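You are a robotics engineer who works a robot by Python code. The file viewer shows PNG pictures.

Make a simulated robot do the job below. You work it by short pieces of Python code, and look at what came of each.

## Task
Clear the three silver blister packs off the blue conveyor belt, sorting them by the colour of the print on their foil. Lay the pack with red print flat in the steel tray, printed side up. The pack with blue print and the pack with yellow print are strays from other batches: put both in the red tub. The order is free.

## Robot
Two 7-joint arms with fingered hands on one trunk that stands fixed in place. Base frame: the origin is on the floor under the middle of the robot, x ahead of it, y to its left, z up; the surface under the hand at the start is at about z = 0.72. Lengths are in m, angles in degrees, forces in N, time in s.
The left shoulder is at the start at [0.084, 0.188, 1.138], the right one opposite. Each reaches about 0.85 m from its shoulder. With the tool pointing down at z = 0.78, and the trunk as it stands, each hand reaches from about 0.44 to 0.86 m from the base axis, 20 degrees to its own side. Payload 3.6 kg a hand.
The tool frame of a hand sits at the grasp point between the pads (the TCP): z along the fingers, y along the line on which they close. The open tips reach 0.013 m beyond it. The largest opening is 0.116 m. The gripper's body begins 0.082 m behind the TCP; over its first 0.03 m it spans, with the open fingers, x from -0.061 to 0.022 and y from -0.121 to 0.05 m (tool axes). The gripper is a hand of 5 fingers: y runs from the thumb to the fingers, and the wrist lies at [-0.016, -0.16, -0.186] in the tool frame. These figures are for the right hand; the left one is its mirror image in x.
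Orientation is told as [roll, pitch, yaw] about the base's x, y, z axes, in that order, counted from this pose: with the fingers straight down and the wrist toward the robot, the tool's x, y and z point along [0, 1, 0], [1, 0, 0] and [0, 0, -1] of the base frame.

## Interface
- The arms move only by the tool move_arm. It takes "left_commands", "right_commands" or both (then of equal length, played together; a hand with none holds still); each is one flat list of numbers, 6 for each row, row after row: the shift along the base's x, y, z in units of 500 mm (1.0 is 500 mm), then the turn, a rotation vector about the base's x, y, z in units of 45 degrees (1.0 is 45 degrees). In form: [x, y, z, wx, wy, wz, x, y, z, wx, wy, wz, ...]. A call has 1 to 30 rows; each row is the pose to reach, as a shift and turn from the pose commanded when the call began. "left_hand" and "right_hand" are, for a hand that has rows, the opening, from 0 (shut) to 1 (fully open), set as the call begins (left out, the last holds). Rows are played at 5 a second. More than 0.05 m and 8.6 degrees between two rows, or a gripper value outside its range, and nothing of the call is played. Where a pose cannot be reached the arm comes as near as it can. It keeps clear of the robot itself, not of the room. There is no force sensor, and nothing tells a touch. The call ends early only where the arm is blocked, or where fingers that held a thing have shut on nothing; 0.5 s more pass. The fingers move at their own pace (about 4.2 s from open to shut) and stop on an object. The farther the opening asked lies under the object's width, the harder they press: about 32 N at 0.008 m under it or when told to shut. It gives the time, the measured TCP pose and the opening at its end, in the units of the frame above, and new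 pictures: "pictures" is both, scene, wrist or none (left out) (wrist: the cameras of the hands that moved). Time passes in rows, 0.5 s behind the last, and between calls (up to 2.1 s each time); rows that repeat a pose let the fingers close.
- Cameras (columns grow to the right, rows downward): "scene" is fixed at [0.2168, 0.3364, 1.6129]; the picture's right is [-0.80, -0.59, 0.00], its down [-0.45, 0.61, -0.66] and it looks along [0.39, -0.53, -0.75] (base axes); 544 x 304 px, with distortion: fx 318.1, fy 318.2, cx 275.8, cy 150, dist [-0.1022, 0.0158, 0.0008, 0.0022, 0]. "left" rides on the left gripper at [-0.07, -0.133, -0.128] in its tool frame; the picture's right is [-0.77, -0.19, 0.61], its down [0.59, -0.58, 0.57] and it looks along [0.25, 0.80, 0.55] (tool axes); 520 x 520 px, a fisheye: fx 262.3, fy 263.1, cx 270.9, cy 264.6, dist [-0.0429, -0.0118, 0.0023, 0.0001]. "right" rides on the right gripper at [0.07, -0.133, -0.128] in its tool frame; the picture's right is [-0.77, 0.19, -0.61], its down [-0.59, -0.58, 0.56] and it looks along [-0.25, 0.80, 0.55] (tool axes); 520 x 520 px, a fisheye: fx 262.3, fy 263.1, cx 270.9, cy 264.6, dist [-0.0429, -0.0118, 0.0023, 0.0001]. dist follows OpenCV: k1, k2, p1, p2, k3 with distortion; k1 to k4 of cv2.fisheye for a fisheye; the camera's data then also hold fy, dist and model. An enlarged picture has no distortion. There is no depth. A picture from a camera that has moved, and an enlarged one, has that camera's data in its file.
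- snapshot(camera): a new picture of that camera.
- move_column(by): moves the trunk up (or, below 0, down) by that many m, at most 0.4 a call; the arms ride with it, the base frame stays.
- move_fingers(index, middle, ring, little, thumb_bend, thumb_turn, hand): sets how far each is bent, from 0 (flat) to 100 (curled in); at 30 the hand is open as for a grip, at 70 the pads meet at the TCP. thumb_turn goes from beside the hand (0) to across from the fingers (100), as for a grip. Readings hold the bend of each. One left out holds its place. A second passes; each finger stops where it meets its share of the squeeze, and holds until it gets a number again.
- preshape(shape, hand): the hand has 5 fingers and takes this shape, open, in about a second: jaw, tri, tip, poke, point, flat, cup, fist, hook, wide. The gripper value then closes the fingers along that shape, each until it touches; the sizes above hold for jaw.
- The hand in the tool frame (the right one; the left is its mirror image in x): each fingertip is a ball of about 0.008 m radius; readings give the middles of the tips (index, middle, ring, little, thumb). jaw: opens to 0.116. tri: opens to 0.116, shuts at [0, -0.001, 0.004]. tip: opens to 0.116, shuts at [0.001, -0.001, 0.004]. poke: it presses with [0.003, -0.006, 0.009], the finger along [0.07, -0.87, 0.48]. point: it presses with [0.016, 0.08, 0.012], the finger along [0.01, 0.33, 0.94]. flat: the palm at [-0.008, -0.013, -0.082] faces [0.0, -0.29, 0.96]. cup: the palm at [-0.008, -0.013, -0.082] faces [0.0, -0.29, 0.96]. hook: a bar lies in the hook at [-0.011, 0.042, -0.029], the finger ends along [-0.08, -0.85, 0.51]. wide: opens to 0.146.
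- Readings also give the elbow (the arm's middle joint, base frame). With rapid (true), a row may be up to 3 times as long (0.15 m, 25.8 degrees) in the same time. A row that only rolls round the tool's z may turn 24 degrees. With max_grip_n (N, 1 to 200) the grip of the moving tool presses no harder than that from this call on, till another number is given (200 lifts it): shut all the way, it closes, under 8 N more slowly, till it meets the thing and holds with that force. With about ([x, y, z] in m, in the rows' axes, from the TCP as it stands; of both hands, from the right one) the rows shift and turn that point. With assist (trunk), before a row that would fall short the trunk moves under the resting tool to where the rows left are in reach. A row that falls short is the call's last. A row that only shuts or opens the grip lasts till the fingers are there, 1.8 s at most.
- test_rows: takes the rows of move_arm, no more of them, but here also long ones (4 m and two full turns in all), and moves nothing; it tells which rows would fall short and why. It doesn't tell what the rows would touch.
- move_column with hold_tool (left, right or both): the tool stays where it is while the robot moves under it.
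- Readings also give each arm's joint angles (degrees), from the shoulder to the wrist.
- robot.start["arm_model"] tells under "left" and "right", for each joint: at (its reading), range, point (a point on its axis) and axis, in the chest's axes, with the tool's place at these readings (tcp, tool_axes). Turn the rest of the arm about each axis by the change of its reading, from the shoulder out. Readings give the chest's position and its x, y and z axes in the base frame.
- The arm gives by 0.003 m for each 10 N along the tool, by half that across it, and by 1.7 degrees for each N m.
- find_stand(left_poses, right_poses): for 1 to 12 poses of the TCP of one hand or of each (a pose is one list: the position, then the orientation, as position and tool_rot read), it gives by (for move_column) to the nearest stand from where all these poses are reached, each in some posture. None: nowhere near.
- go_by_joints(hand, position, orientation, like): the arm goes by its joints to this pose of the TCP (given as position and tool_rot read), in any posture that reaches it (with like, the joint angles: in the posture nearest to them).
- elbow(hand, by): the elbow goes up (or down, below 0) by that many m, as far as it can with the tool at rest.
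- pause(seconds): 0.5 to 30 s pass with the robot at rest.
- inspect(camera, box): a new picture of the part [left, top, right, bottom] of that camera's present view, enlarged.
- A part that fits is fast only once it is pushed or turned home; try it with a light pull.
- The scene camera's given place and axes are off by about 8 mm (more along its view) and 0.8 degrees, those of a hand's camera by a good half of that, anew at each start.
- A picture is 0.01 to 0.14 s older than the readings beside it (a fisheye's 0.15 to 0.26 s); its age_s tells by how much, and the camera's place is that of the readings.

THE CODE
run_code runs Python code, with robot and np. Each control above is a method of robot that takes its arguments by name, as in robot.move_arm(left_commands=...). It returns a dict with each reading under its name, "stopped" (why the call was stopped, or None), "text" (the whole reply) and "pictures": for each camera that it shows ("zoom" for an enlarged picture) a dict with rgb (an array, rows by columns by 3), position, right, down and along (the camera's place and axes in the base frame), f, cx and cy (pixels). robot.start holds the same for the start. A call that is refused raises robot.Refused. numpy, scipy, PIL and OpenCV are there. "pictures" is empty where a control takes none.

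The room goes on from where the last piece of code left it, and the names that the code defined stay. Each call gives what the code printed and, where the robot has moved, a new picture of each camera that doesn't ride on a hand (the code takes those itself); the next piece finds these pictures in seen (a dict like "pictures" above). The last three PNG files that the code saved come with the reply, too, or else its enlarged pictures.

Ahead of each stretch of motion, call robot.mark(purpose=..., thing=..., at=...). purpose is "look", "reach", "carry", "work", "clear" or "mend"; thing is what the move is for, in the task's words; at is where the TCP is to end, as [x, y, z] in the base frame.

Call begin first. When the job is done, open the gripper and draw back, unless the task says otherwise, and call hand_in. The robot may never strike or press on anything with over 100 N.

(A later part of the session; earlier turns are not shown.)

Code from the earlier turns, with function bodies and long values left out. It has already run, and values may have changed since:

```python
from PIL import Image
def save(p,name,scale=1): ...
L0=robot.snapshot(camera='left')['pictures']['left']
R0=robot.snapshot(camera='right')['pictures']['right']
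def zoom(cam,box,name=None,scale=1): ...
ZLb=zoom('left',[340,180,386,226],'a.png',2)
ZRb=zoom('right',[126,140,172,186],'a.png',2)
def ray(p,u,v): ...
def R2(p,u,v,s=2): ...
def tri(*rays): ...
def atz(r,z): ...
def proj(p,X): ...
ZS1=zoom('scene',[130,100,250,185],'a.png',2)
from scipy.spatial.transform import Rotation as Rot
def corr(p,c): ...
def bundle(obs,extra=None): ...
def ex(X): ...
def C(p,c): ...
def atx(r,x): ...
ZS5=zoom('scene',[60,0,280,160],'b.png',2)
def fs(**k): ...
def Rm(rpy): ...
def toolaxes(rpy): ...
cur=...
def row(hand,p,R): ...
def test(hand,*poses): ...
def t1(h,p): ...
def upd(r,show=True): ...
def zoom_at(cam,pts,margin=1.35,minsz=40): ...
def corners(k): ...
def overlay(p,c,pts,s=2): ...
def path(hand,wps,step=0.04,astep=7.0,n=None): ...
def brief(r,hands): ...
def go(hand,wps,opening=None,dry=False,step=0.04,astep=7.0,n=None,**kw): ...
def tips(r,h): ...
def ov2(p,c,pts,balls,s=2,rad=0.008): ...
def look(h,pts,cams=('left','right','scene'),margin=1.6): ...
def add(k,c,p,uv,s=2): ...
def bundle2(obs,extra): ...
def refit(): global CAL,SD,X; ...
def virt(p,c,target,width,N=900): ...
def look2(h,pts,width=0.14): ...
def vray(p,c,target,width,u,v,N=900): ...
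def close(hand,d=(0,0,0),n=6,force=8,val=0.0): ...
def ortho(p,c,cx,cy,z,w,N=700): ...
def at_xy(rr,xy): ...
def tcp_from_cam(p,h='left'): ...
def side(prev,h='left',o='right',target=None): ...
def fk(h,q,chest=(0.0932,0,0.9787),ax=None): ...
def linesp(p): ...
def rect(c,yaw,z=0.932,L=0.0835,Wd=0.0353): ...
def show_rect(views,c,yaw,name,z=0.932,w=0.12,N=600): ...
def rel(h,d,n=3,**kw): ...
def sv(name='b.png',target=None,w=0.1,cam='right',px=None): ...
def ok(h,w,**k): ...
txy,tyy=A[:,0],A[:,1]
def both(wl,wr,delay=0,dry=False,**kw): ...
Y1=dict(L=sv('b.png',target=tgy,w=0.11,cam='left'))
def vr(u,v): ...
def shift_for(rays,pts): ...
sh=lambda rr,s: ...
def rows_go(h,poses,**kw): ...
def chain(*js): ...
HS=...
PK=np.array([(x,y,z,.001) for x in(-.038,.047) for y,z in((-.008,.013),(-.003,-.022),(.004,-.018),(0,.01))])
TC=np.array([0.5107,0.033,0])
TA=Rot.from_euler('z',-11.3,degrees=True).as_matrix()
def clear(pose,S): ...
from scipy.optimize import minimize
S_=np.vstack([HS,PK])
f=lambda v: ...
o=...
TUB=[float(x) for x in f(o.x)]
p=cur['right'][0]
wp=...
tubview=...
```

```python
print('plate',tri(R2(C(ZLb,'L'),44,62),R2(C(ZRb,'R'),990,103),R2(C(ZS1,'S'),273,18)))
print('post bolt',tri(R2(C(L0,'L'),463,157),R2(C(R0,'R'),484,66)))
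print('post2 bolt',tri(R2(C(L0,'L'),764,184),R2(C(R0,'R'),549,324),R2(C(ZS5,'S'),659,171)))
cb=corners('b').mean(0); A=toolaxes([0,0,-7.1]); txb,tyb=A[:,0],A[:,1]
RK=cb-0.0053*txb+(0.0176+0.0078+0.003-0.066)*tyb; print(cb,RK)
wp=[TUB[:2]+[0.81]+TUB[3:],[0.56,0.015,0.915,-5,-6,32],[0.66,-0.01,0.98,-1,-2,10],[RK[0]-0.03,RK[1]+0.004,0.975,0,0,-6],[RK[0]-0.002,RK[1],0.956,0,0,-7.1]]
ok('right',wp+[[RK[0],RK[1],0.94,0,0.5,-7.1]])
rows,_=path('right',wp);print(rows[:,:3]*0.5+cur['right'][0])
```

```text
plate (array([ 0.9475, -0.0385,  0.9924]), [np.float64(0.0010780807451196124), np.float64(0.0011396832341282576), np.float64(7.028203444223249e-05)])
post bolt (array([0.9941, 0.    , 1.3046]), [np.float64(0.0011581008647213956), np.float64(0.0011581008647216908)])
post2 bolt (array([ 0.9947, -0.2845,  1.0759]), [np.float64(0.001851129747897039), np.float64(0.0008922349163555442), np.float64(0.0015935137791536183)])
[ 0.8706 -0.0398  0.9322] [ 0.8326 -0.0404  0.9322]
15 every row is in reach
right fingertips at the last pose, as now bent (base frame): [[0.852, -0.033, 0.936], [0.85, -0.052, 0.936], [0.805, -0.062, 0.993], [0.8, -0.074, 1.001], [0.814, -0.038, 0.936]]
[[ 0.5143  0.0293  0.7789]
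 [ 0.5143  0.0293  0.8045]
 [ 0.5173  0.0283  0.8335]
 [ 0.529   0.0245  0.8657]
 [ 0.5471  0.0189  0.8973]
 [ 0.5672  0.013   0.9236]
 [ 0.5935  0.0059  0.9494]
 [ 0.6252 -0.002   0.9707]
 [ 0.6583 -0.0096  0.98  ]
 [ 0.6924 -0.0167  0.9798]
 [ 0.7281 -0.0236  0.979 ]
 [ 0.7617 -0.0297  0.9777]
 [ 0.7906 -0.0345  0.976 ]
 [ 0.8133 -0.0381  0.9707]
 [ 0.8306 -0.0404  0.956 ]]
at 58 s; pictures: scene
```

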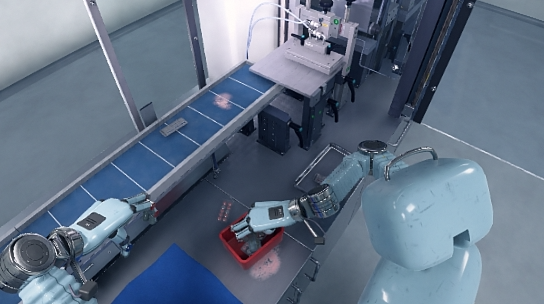

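```python
robot.mark(purpose='clear',thing='blister pack with yellow print',at=TUB[:2]+[0.81])
r=go('right',wp[:1],n=2)
robot.mark(purpose='reach',thing='blister pack with blue print',at=[float(RK[0]),float(RK[1]),0.94])
if ok('right',wp[1:],n=16):
    r=go('right',wp[1:],n=16,opening=1.0)
    tgb=[0.885,-0.04,0.945]
    T=tips(r,'right')[[0,1,4]];print(T)
    B1=dict(L=sv('b.png',target=tgb,w=0.11,cam='left'))
    B1['R']=zoom_at('right',np.vstack([corners('b'),T[:2]]),1.4);Image.fromarray(ov2(B1['R'],'R',corners('b'),T)).save('a.png')
    B1['S']=zoom_at('scene',np.vstack([corners('b'),T[:2]]),1.5,30);Image.fromarray(ov2(B1['S'],'S',corners('b'),T)).save('c.png')
```

```text
t 59.1 stopped None
right position [0.5148, 0.0291, 0.8103]
right tool_rot [-8.0, -9.4, 44.9]
right opening 0.0153
right bend [63.0, 63.0, 95.0, 96.0, 66.0, 100.0]
right fingertips [[0.0095, 0.0181, 0.0053], [-0.0083, 0.0187, 0.0047], [-0.0244, -0.0259, -0.0521], [-0.0373, -0.0289, -0.0606], [-0.0009, -0.019, 0.0052]]
right joint angles [68.9, 53.6, -44.3, 140.9, 35.7, -74.2, 45.3]
right elbow [0.3669, -0.3708, 0.8798]
["right joints allow a turn about the tool's z of: [30.0, -210.0]", 'chest position: [0.0941, 0.0007, 0.9786]']
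16 every row is in reach
right fingertips at the last pose, as now bent (base frame): [[0.85, -0.033, 0.952], [0.848, -0.052, 0.952], [0.802, -0.062, 1.009], [0.798, -0.074, 1.017], [0.812, -0.038, 0.952]]
t 62.8 stopped None
right position [0.829, -0.0405, 0.9567]
right tool_rot [0.0, 0.6, -7.2]
right opening 0.1148
right bend [30.0, 30.0, 95.0, 96.0, 18.0, 98.0]
right fingertips [[0.0092, 0.0662, 0.0053], [-0.0092, 0.0658, 0.0048], [-0.0244, -0.0259, -0.0521], [-0.0373, -0.0289, -0.0606], [-0.0004, -0.0656, 0.004]]
right joint angles [111.1, 29.0, -46.1, 47.5, 40.6, -79.7, 42.8]
right elbow [0.4476, -0.1893, 1.0364]
["right joints allow a turn about the tool's z of: [20.0, -40.0]", 'chest position: [0.0933, 0.0001, 0.9784]']
[[ 0.8958 -0.0397  0.9507]
 [ 0.8931 -0.0579  0.9512]
 [ 0.7638 -0.0327  0.9534]]
at 63 s; pictures: scene, b.png, a.png, c.png
```

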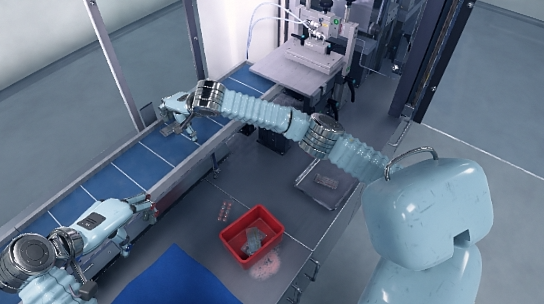

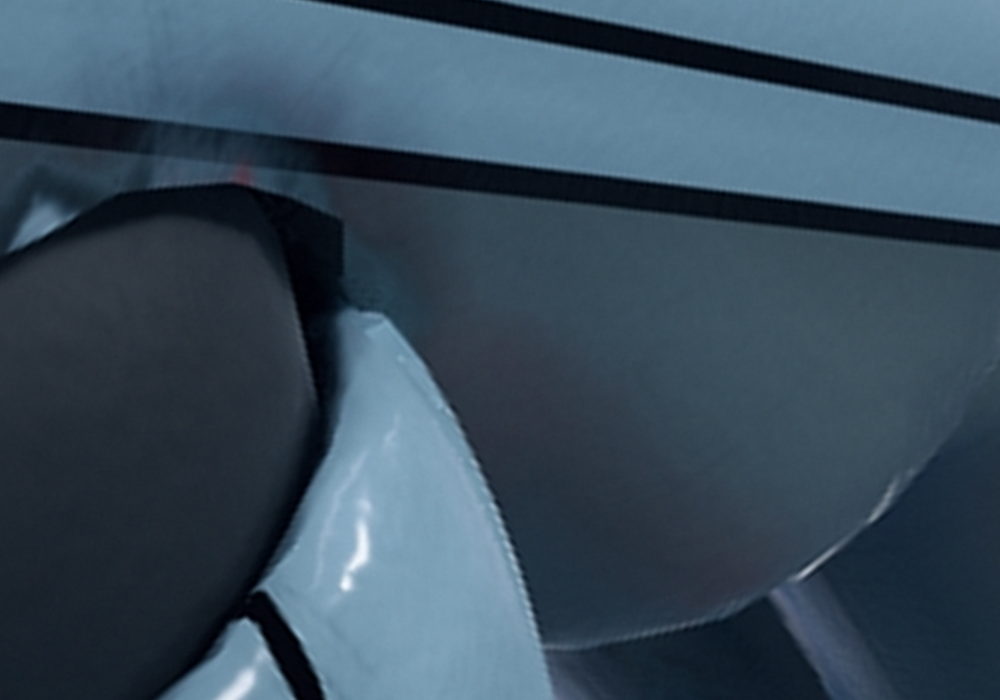

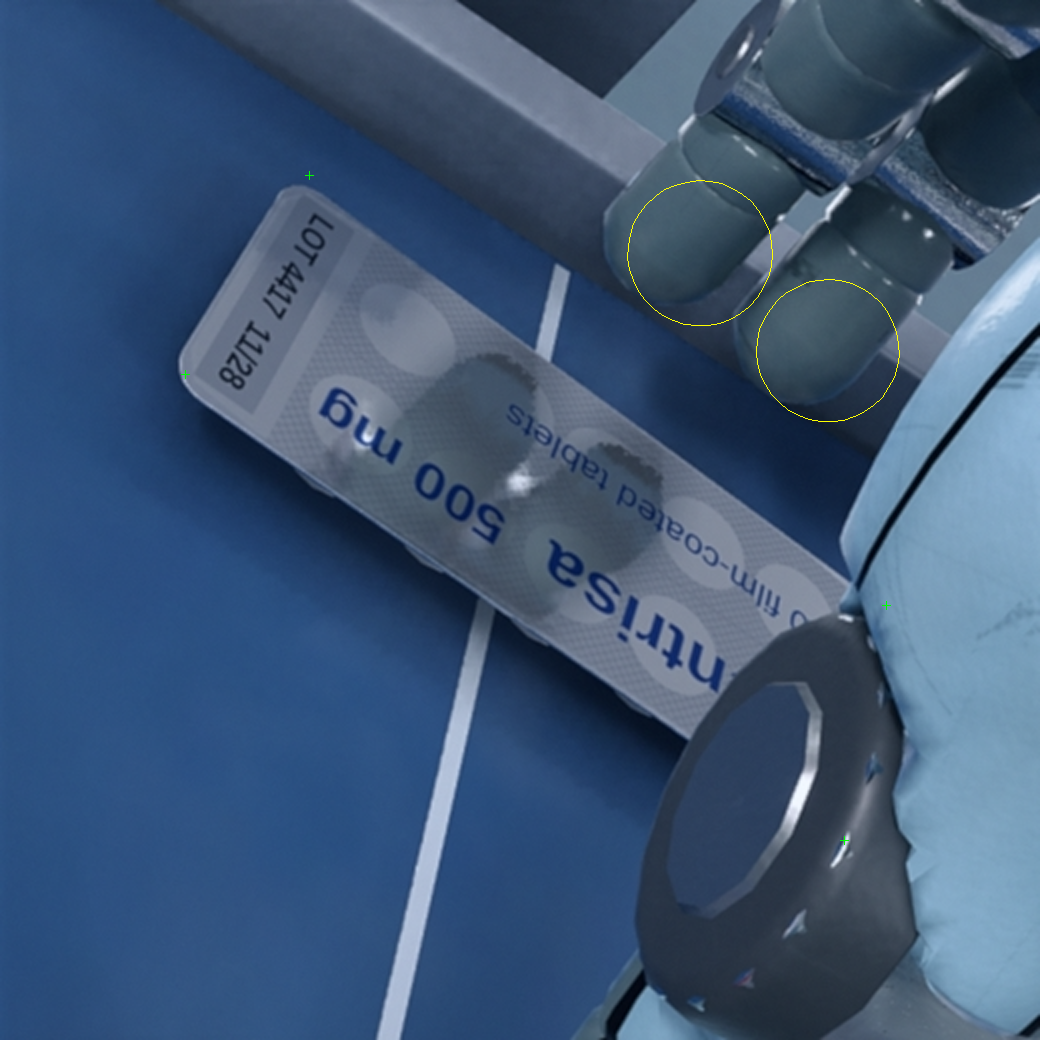

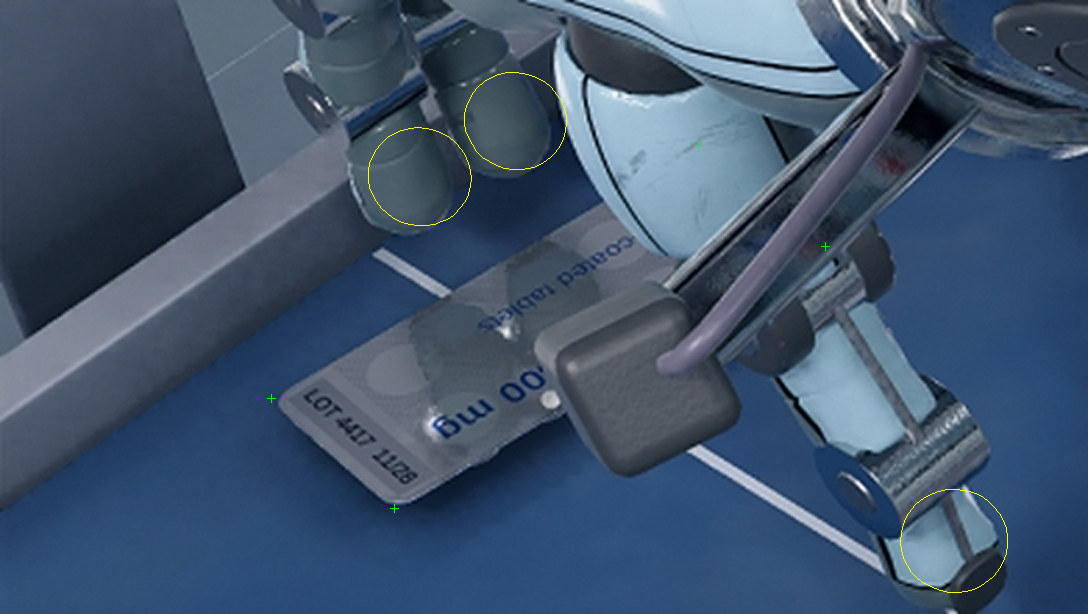

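```python
RK2=np.array([0.8333,-0.0434,0.9405])
robot.mark(purpose='reach',thing='blister pack with blue print',at=[float(x) for x in RK2])
r=go('right',[[RK2[0],RK2[1],0.949,0,0,-7.1],list(RK2)+[0,0,-7.1]],n=4)
T=tips(r,'right')[[0,1,4]];print(T)
p=zoom_at('right',np.vstack([corners('b'),T[:2]]),1.4);Image.fromarray(ov2(p,'R',corners('b'),T)).save('b.png')
if r['right_position'][2]<0.943 and not r['stopped']:
    robot.mark(purpose='work',thing='blister pack with blue print',at=[float(x) for x in RK2])
    r=close('right',n=14,force=8,val=0.305)
    pts=rect([0.834,-0.037],-7.1)
    B2=dict(R=zoom_at('right',pts,1.4),S=zoom_at('scene',pts,1.7,30));save(B2['R'],'a.png',2);save(B2['S'],'c.png',2)
```

```text
t 64.6 stopped None
right position [0.8342, -0.0442, 0.942]
right tool_rot [-0.1, 0.2, -7.2]
right opening 0.1148
right bend [30.0, 30.0, 95.0, 96.0, 18.0, 98.0]
right fingertips [[0.0092, 0.0662, 0.0053], [-0.0092, 0.0658, 0.0048], [-0.0244, -0.0259, -0.0521], [-0.0373, -0.0289, -0.0606], [-0.0004, -0.0656, 0.004]]
right joint angles [109.2, 29.3, -46.2, 48.7, 39.8, -78.6, 43.5]
right elbow [0.4475, -0.1893, 1.0226]
["right joints allow a turn about the tool's z of: [20.0, -40.0]", 'chest position: [0.0932, 0.0002, 0.9784]']
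[[ 0.901  -0.0434  0.9365]
 [ 0.8983 -0.0616  0.937 ]
 [ 0.7691 -0.0364  0.9382]]
t 69.2 stopped None
right position [0.8343, -0.0445, 0.9416]
right tool_rot [-0.1, 0.2, -7.2]
right opening 0.0339
right bend [58.0, 58.0, 95.0, 96.0, 59.0, 100.0]
right fingertips [[0.009, 0.0252, 0.0036], [-0.0087, 0.0253, 0.0048], [-0.0257, -0.0261, -0.052], [-0.0373, -0.0289, -0.0606], [0.0003, -0.0248, 0.0042]]
right joint angles [109.2, 29.3, -46.2, 48.7, 39.8, -78.6, 43.5]
right elbow [0.4475, -0.1893, 1.0226]
["right joints allow a turn about the tool's z of: [20.0, -40.0]", 'chest position: [0.0933, 0.0002, 0.9784]']
at 69 s; pictures: scene, b.png, a.png, c.png
```

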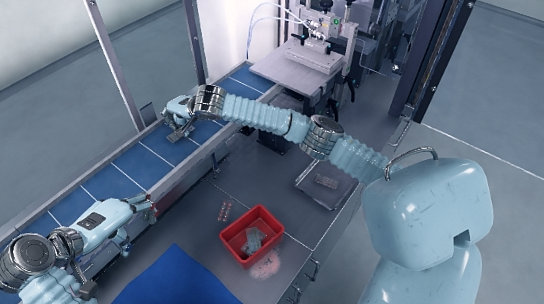

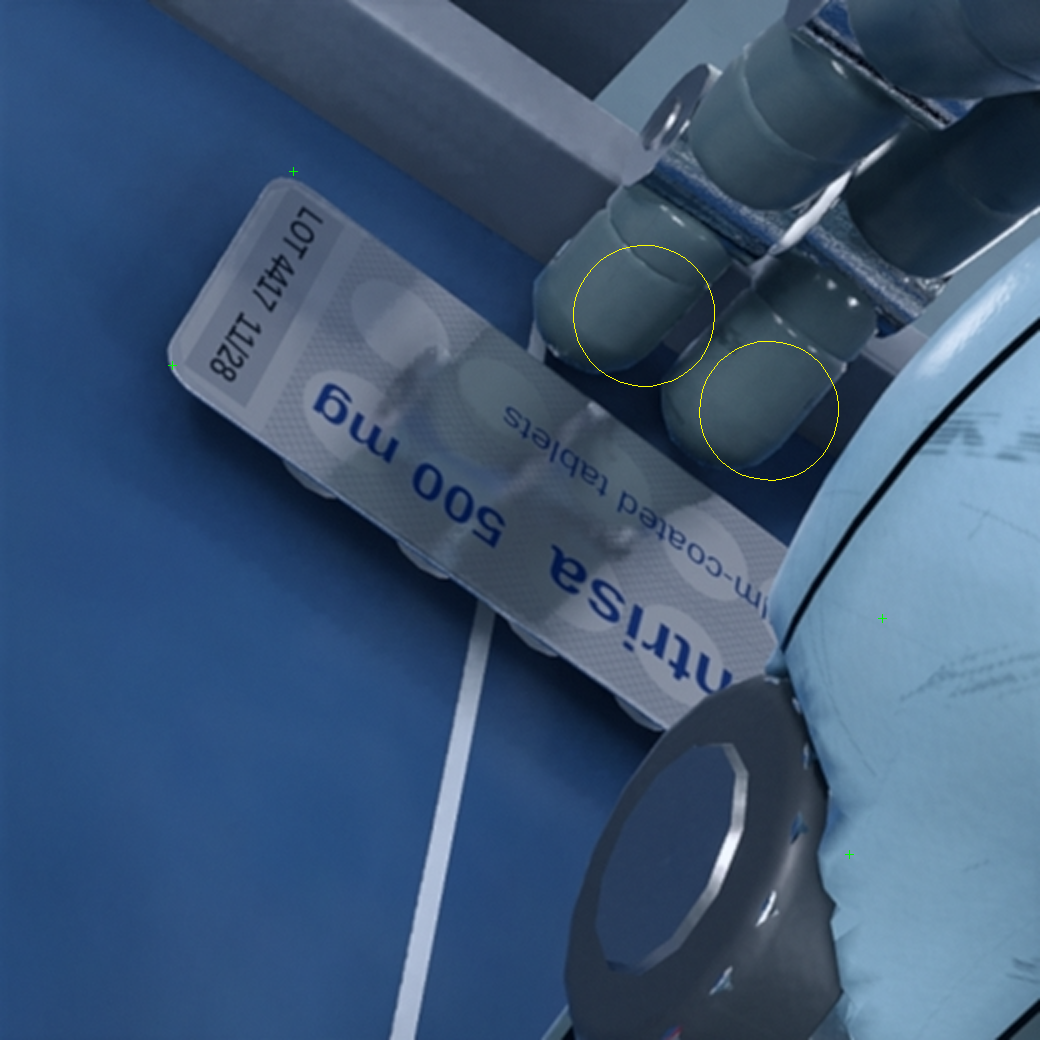

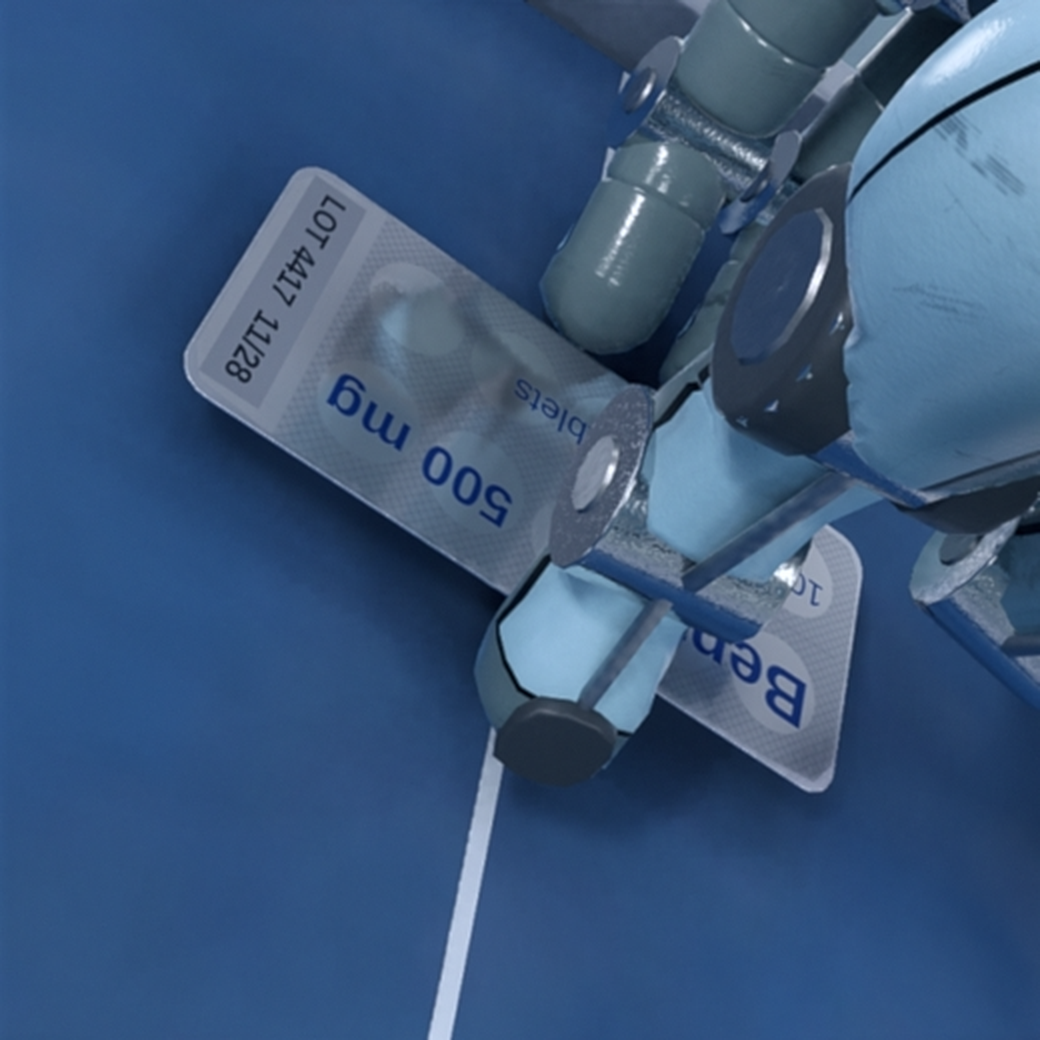

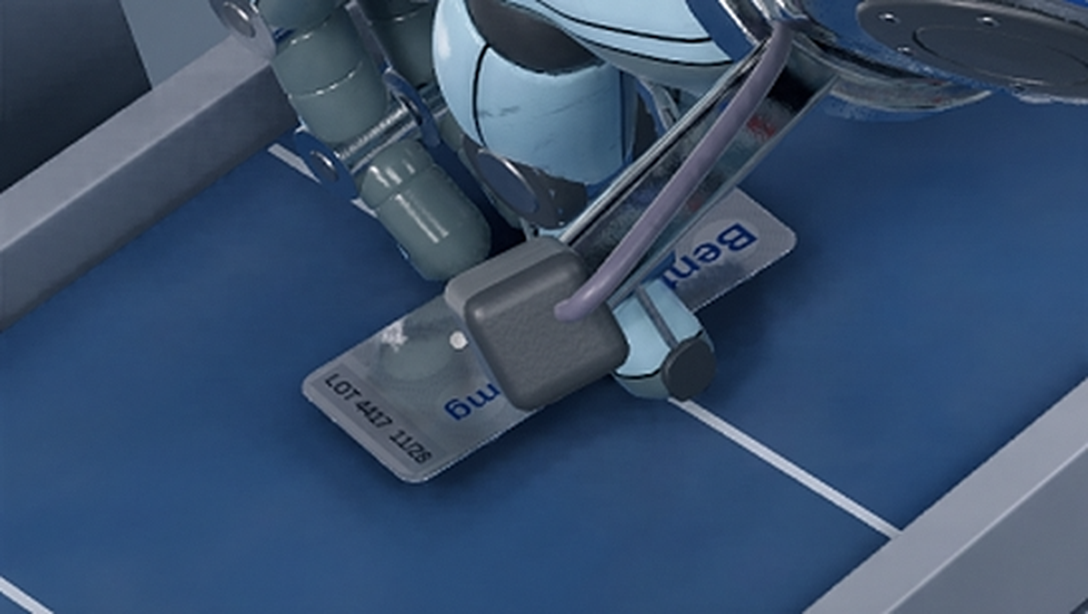

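```python
def inhand(p,uvs):
    t,e,_=tcp_from_cam(p,'right');A=toolaxes([0,0,e[2]])
    Q=np.array([atz(R2(C(p,'R'),*u),0.932) for u in uvs]); print(t,e); print(((Q-t)@A)[:,:2].T, ((Q.mean(0)-t)@A)[:2]); return t
t0=inhand(Y1['R'],[(349,147),(210,371),(820,762),(876,512)])
print('yellow shift',(np.array([0.7809,-0.1298,0.9397])-t0)@tyy)
inhand(B2['R'],[(306,157),(174,368),(826,802),(867,544)])
Q=np.array([atz(R2(C(B2['S'],'S'),*u),0.932) for u in [(297,386),(411,488),(803,242)]]);print(Q,(Q[0]+Q[2])/2,(cur['right'][0]-(Q[0]+Q[2])/2)@tyb)
```

```text
[ 0.7779 -0.1259  0.9533] [-0.2358  2.7618 -8.5938]
[[ 0.0493  0.0492 -0.0335 -0.0341]
 [ 0.0159 -0.0202 -0.0197  0.0168]] [ 0.0077 -0.0018]
yellow shift 0.00357146682662258
[ 0.8321 -0.0437  0.9408] [ 0.0171  0.2531 -7.0618]
[[ 0.0516  0.0516 -0.032  -0.0324]
 [ 0.0173 -0.0176 -0.0177  0.0195]] [0.0097 0.0004]
[[ 0.8559  0.0039  0.932 ]
 [ 0.8213  0.0084  0.932 ]
 [ 0.811  -0.0745  0.932 ]] [ 0.8334 -0.0353  0.932 ] 0.0008757080723465456
at 69 s; pictures: none, as the robot has not moved
```

```python
GB=RK2+0.0057*tyb
robot.mark(purpose='work',thing='blister pack with blue print',at=[float(GB[0]),float(GB[1]),0.9395])
m=RK2+0.001*tyb
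r=rows_go('right',[[RK2[0],RK2[1],0.945,0,0.5,-7.1],[m[0],m[1],0.9485,0,1.0,-7.1]]+[[GB[0],GB[1],z,0,1.0,-7.1] for z in (0.948,0.9445,0.9415,0.9393)])
B3=dict(R=zoom_at('right',pts,1.4),S=zoom_at('scene',pts,1.7,30));save(B3['R'],'a.png',2);save(B3['S'],'c.png',2)
```

```text
t 70.9 stopped None
right position [0.8398, -0.0437, 0.94]
right tool_rot [0.0, 1.0, -7.0]
right opening 0.0337
right bend [58.0, 58.0, 95.0, 96.0, 59.0, 100.0]
right fingertips [[0.009, 0.0252, 0.0036], [-0.0087, 0.0253, 0.0048], [-0.0257, -0.0261, -0.052], [-0.0373, -0.0289, -0.0606], [0.0003, -0.0248, 0.0042]]
right joint angles [110.4, 27.7, -45.8, 43.9, 40.2, -77.1, 41.3]
right elbow [0.4471, -0.1837, 1.0258]
["right joints allow a turn about the tool's z of: [10.0, -40.0]", 'chest position: [0.0932, 0.0002, 0.9784]']
at 71 s; pictures: scene, a.png, c.png
```

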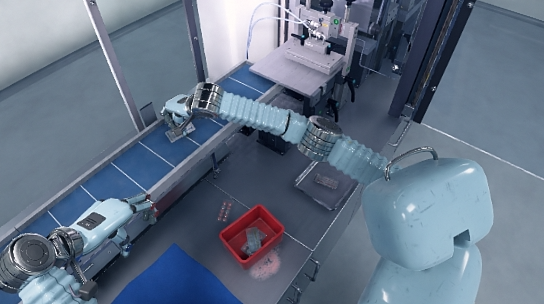

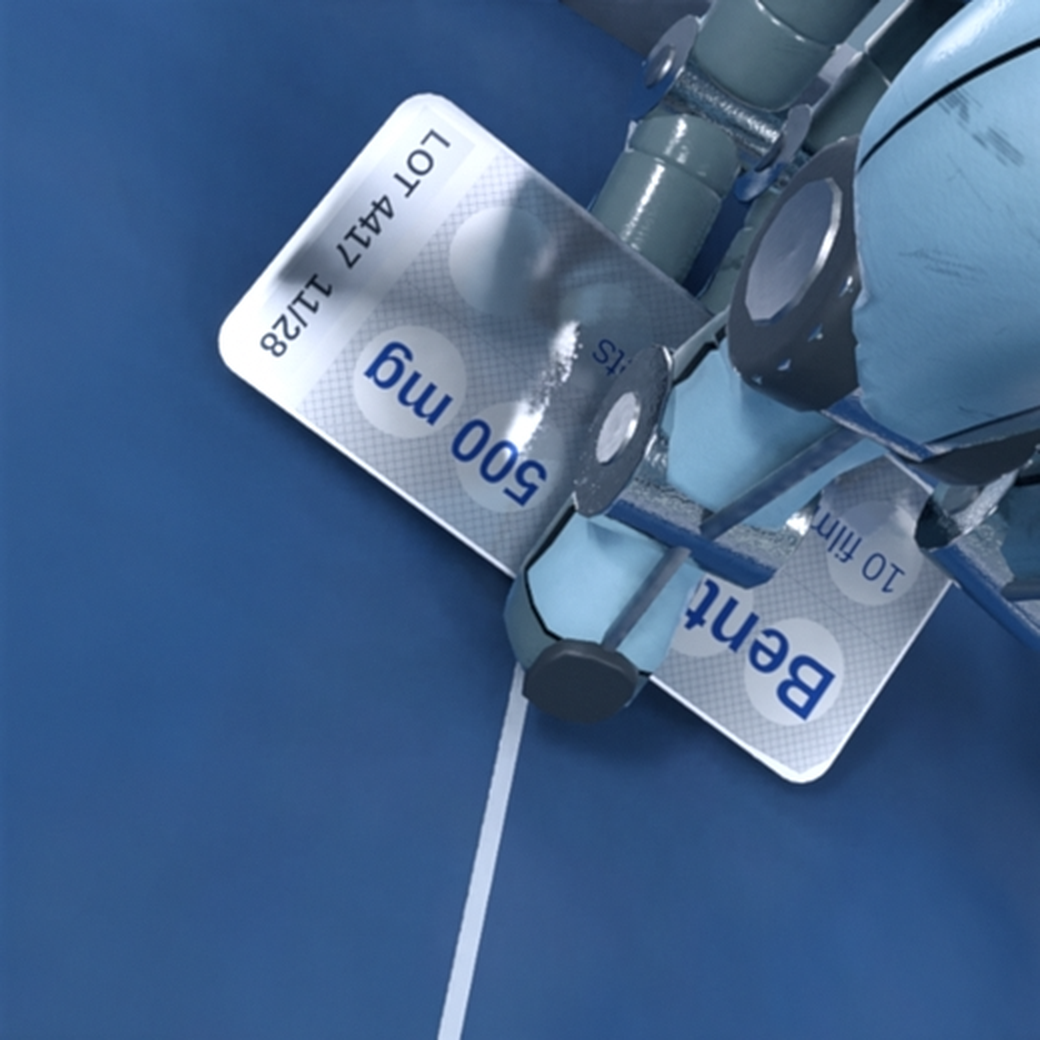

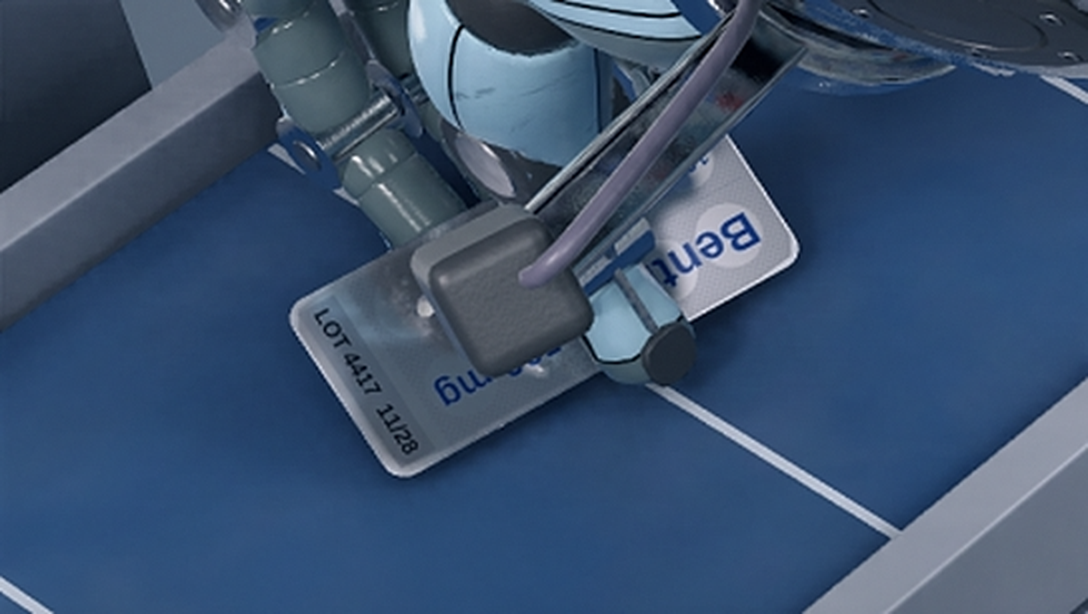

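```python
robot.mark(purpose='reach',thing='blister pack with blue print',at=[float(GB[0]),float(GB[1]),0.939])
r=close('right',(0,0,-0.0004),n=10,force=4)
B4=dict(R=zoom_at('right',pts,1.4));save(B4['R'],'a.png',2)
ZS7=zoom('scene',[215,200,295,270],'b.png',2)
tubpts=np.array([TC+TA@[a*0.06,b*0.08,0]+[0,0,0.76] for a in(-1,1) for b in(-1,1)])
ZL7=zoom_at('left',tubpts,0.9);save(ZL7,'c.png',2)
```

```text
t 74.6 stopped None
right position [0.8397, -0.0434, 0.9403]
right tool_rot [0.0, 1.0, -6.9]
right opening 0.0056
right bend [70.0, 70.0, 100.0, 100.0, 66.0, 100.0]
right fingertips [[0.0094, 0.0077, 0.0038], [-0.0093, 0.0081, 0.0037], [-0.0246, -0.0269, -0.0598], [-0.0371, -0.0292, -0.0681], [0.0, -0.0133, 0.0049]]
right joint angles [110.5, 27.7, -45.8, 43.9, 40.2, -77.1, 41.3]
right elbow [0.4471, -0.1837, 1.0258]
["right joints allow a turn about the tool's z of: [10.0, -40.0]", 'chest position: [0.0932, 0.0002, 0.9784]']
at 75 s; pictures: scene, a.png, b.png, c.png
```

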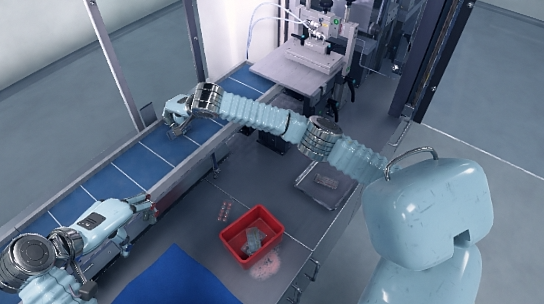

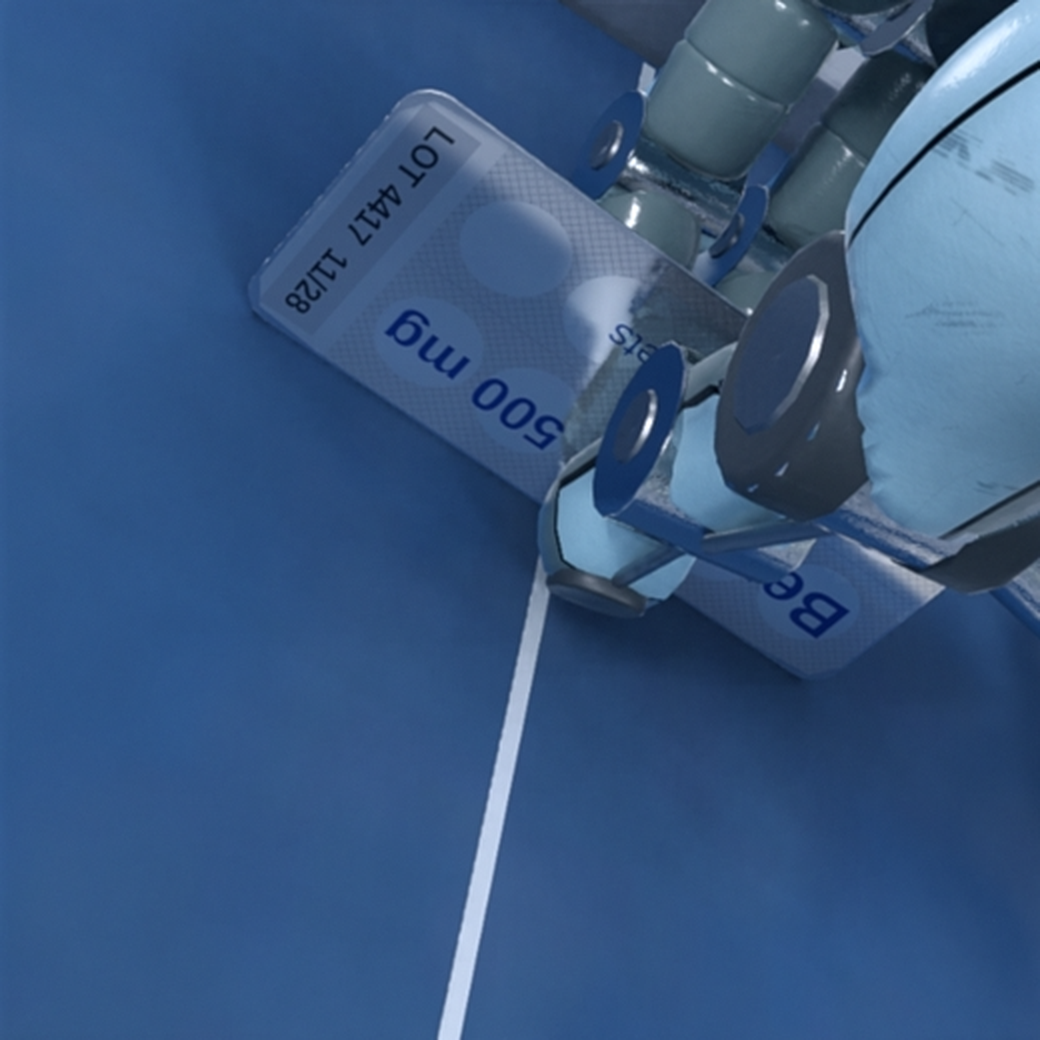

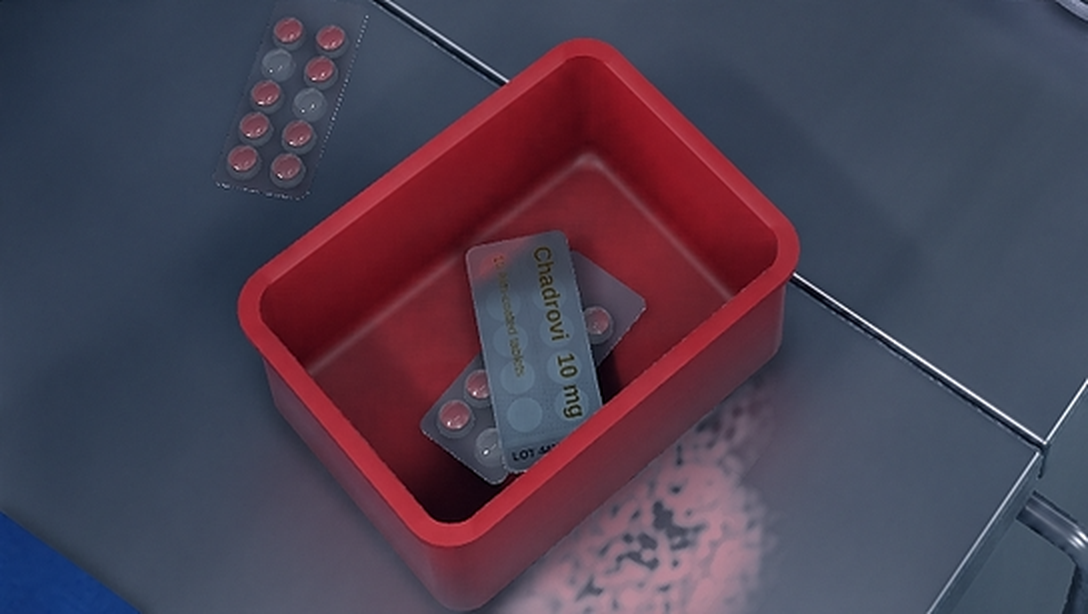

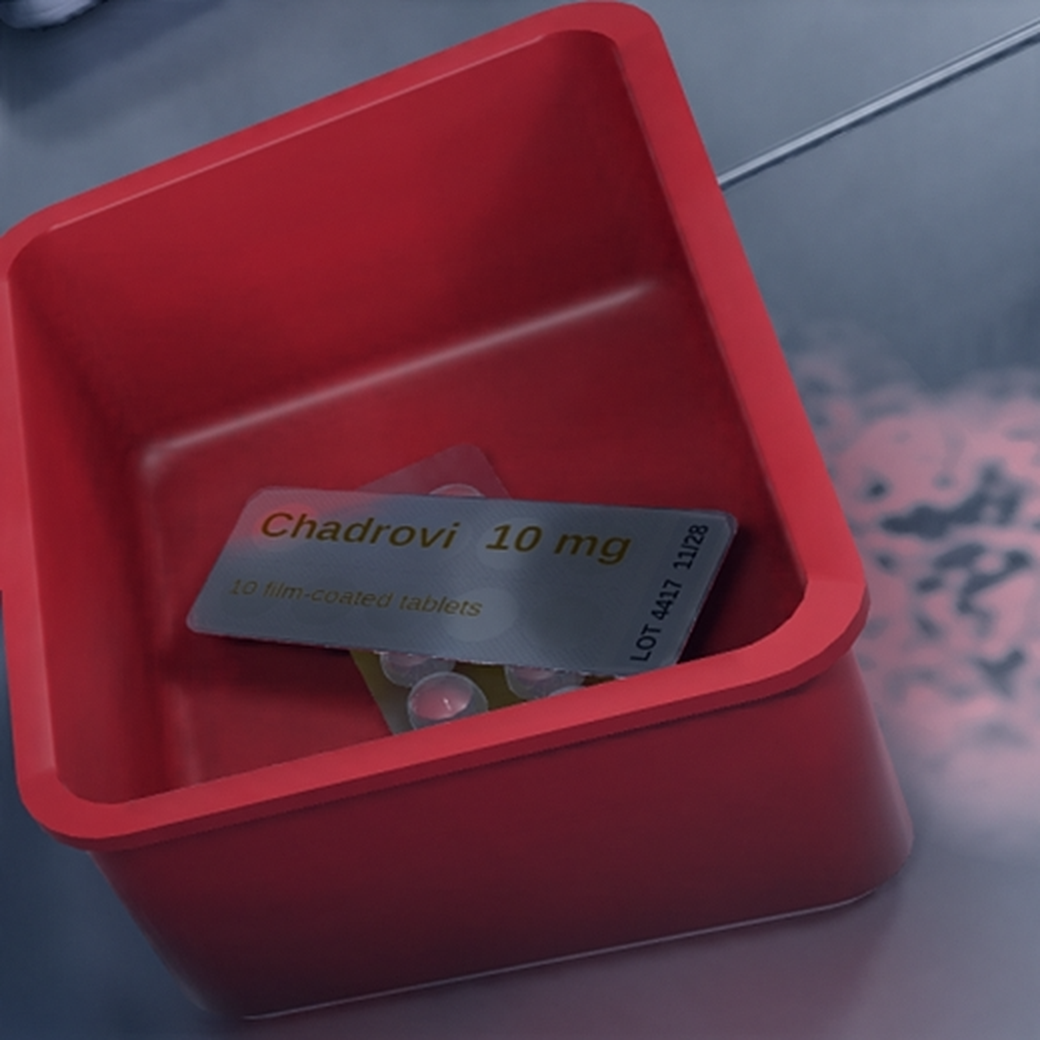

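```python
TUB2=TUB[:2]+[0.765]+TUB[3:]
p=cur['right'][0]
wp=[[p[0]-0.008,p[1]+0.001,0.968,0,0.5,-6],[0.68,-0.015,0.98,-1,-3,14],[0.545,0.02,0.89,TUB[3],TUB[4],40],TUB[:2]+[0.81]+TUB[3:],TUB2]
if ok('right',wp):
    robot.mark(purpose='carry',thing='blister pack with blue print',at=TUB2[:3])
    r=go('right',wp); tubview()
```

```text
15 every row is in reach
right fingertips at the last pose, as now bent (base frame): [[0.515, 0.041, 0.762], [0.527, 0.028, 0.765], [0.501, -0.008, 0.824], [0.505, -0.019, 0.833], [0.506, 0.02, 0.76]]
t 78.2 stopped None
right position [0.515, 0.0291, 0.7666]
right tool_rot [-8.2, -9.5, 45.0]
right opening 0.0051
right bend [70.0, 69.0, 100.0, 100.0, 66.0, 100.0]
right fingertips [[0.0094, 0.0077, 0.0038], [-0.0084, 0.0087, 0.005], [-0.0258, -0.026, -0.0607], [-0.0371, -0.028, -0.0695], [-0.0012, -0.013, 0.0036]]
right joint angles [62.8, 52.6, -48.5, 139.7, 26.9, -69.9, 44.6]
right elbow [0.352, -0.374, 0.8501]
["right joints allow a turn about the tool's z of: [40.0, -220.0]", 'chest position: [0.0933, 0.0001, 0.9782]']
at 78 s; pictures: scene, a.png, b.png
```

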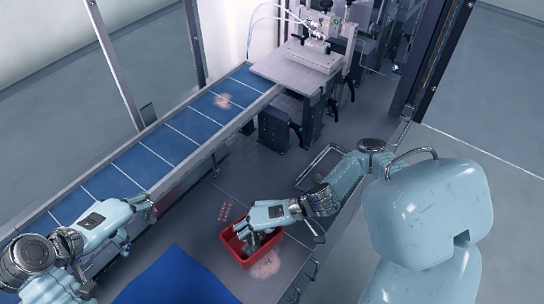

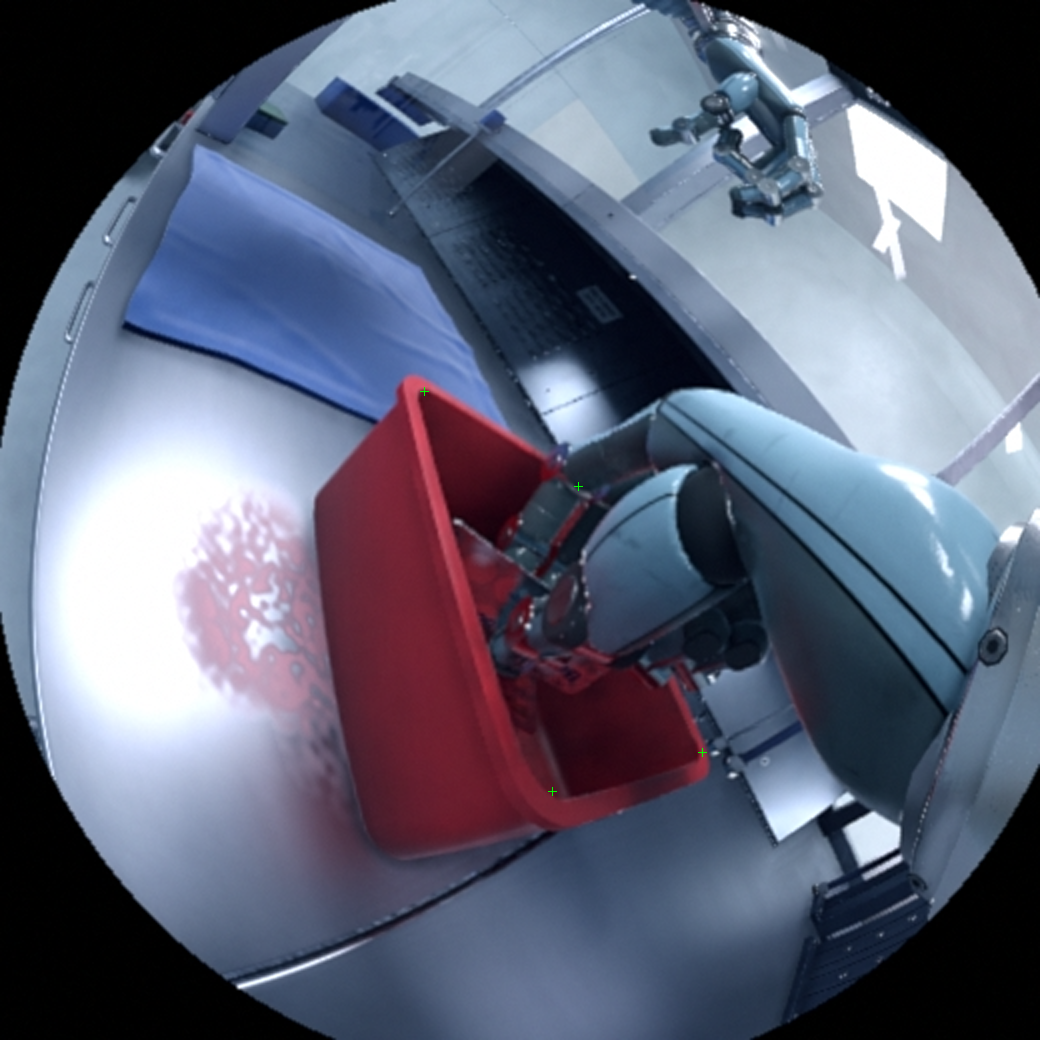

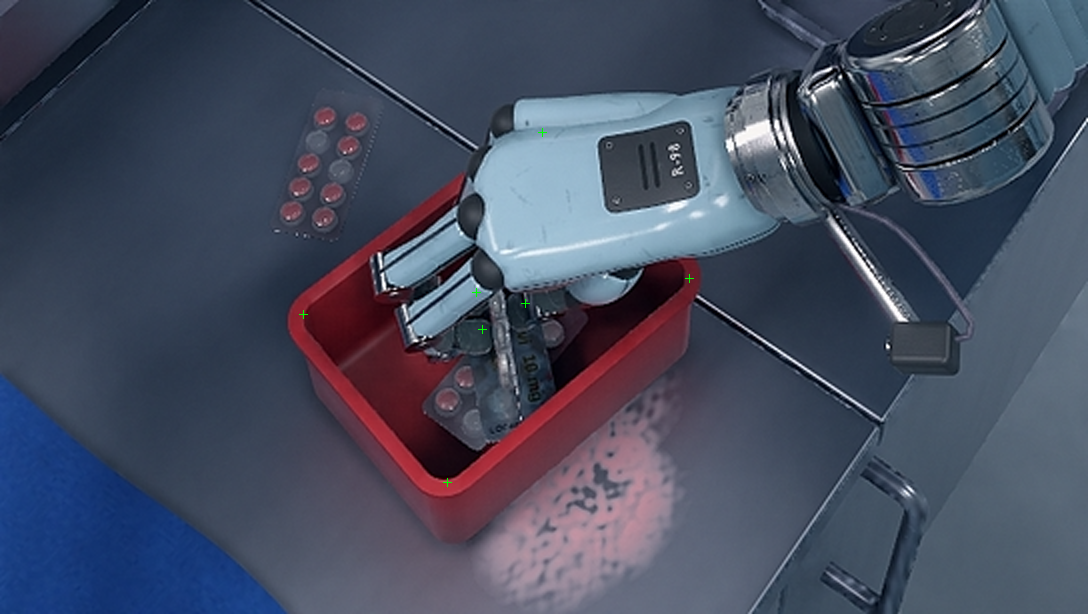

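```python
END=[0.55,-0.10,0.98,0,0,20]
robot.mark(purpose='clear',thing='blister pack with blue print',at=END[:3])
r=close('right',n=2,force=4,val=0.18)
r=go('right',[TUB[:2]+[0.815]+TUB[3:]],n=2)
if ok('right',[END],n=9): r=go('right',[END],n=9,opening=0.7,max_grip_n=200)
zoom('scene',[215,200,295,270],'a.png',2)
save(zoom_at('left',tubpts,0.9),'b.png',2)
zoom('scene',[280,130,390,220],'c.png',2)
```

```text
t 80.2 stopped None
right position [0.515, 0.0291, 0.7668]
right tool_rot [-8.1, -9.5, 45.0]
right opening 0.0159
right bend [63.0, 63.0, 95.0, 96.0, 66.0, 100.0]
right fingertips [[0.0097, 0.0182, 0.0053], [-0.0082, 0.018, 0.004], [-0.0252, -0.0269, -0.0512], [-0.0373, -0.0285, -0.0606], [-0.0003, -0.0184, 0.0051]]
right joint angles [62.8, 52.6, -48.5, 139.8, 27.0, -69.9, 44.7]
right elbow [0.352, -0.374, 0.8501]
["right joints allow a turn about the tool's z of: [40.0, -220.0]", 'chest position: [0.0932, 0.0001, 0.9782]']
t 81.2 stopped None
right position [0.5143, 0.0295, 0.8166]
right tool_rot [-8.1, -9.5, 45.0]
right opening 0.0159
right bend [63.0, 63.0, 95.0, 96.0, 66.0, 100.0]
right fingertips [[0.0097, 0.0182, 0.0053], [-0.0082, 0.018, 0.004], [-0.0252, -0.0269, -0.0512], [-0.0373, -0.0285, -0.0606], [-0.0003, -0.0184, 0.0051]]
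right joint angles [69.6, 53.6, -43.6, 141.2, 36.6, -74.9, 45.3]
right elbow [0.3704, -0.3722, 0.8826]
["right joints allow a turn about the tool's z of: [30.0, -210.0]", 'chest position: [0.0933, -0.0, 0.9782]']
9 every row is in reach
right fingertips at the last pose, as now bent (base frame): [[0.564, -0.086, 0.976], [0.57, -0.103, 0.977], [0.534, -0.134, 1.032], [0.536, -0.145, 1.042], [0.533, -0.108, 0.976]]
t 83.5 stopped None
right position [0.5508, -0.1003, 0.982]
right tool_rot [0.1, 0.1, 19.9]
right opening 0.0815
right bend [42.0, 42.0, 95.0, 96.0, 41.0, 99.0]
right fingertips [[0.0104, 0.0476, 0.0042], [-0.0088, 0.0481, 0.0038], [-0.0252, -0.0269, -0.0512], [-0.0373, -0.0285, -0.0606], [0.0001, -0.0487, 0.0049]]
right joint angles [89.0, 68.9, -23.8, 125.7, 75.1, -94.5, 51.1]
right elbow [0.3596, -0.4075, 1.0095]
["right joints allow a turn about the tool's z of: [130.0, -100.0]", 'chest position: [0.0939, 0.0003, 0.9775]']
at 84 s; pictures: scene, a.png, b.png, c.png
```

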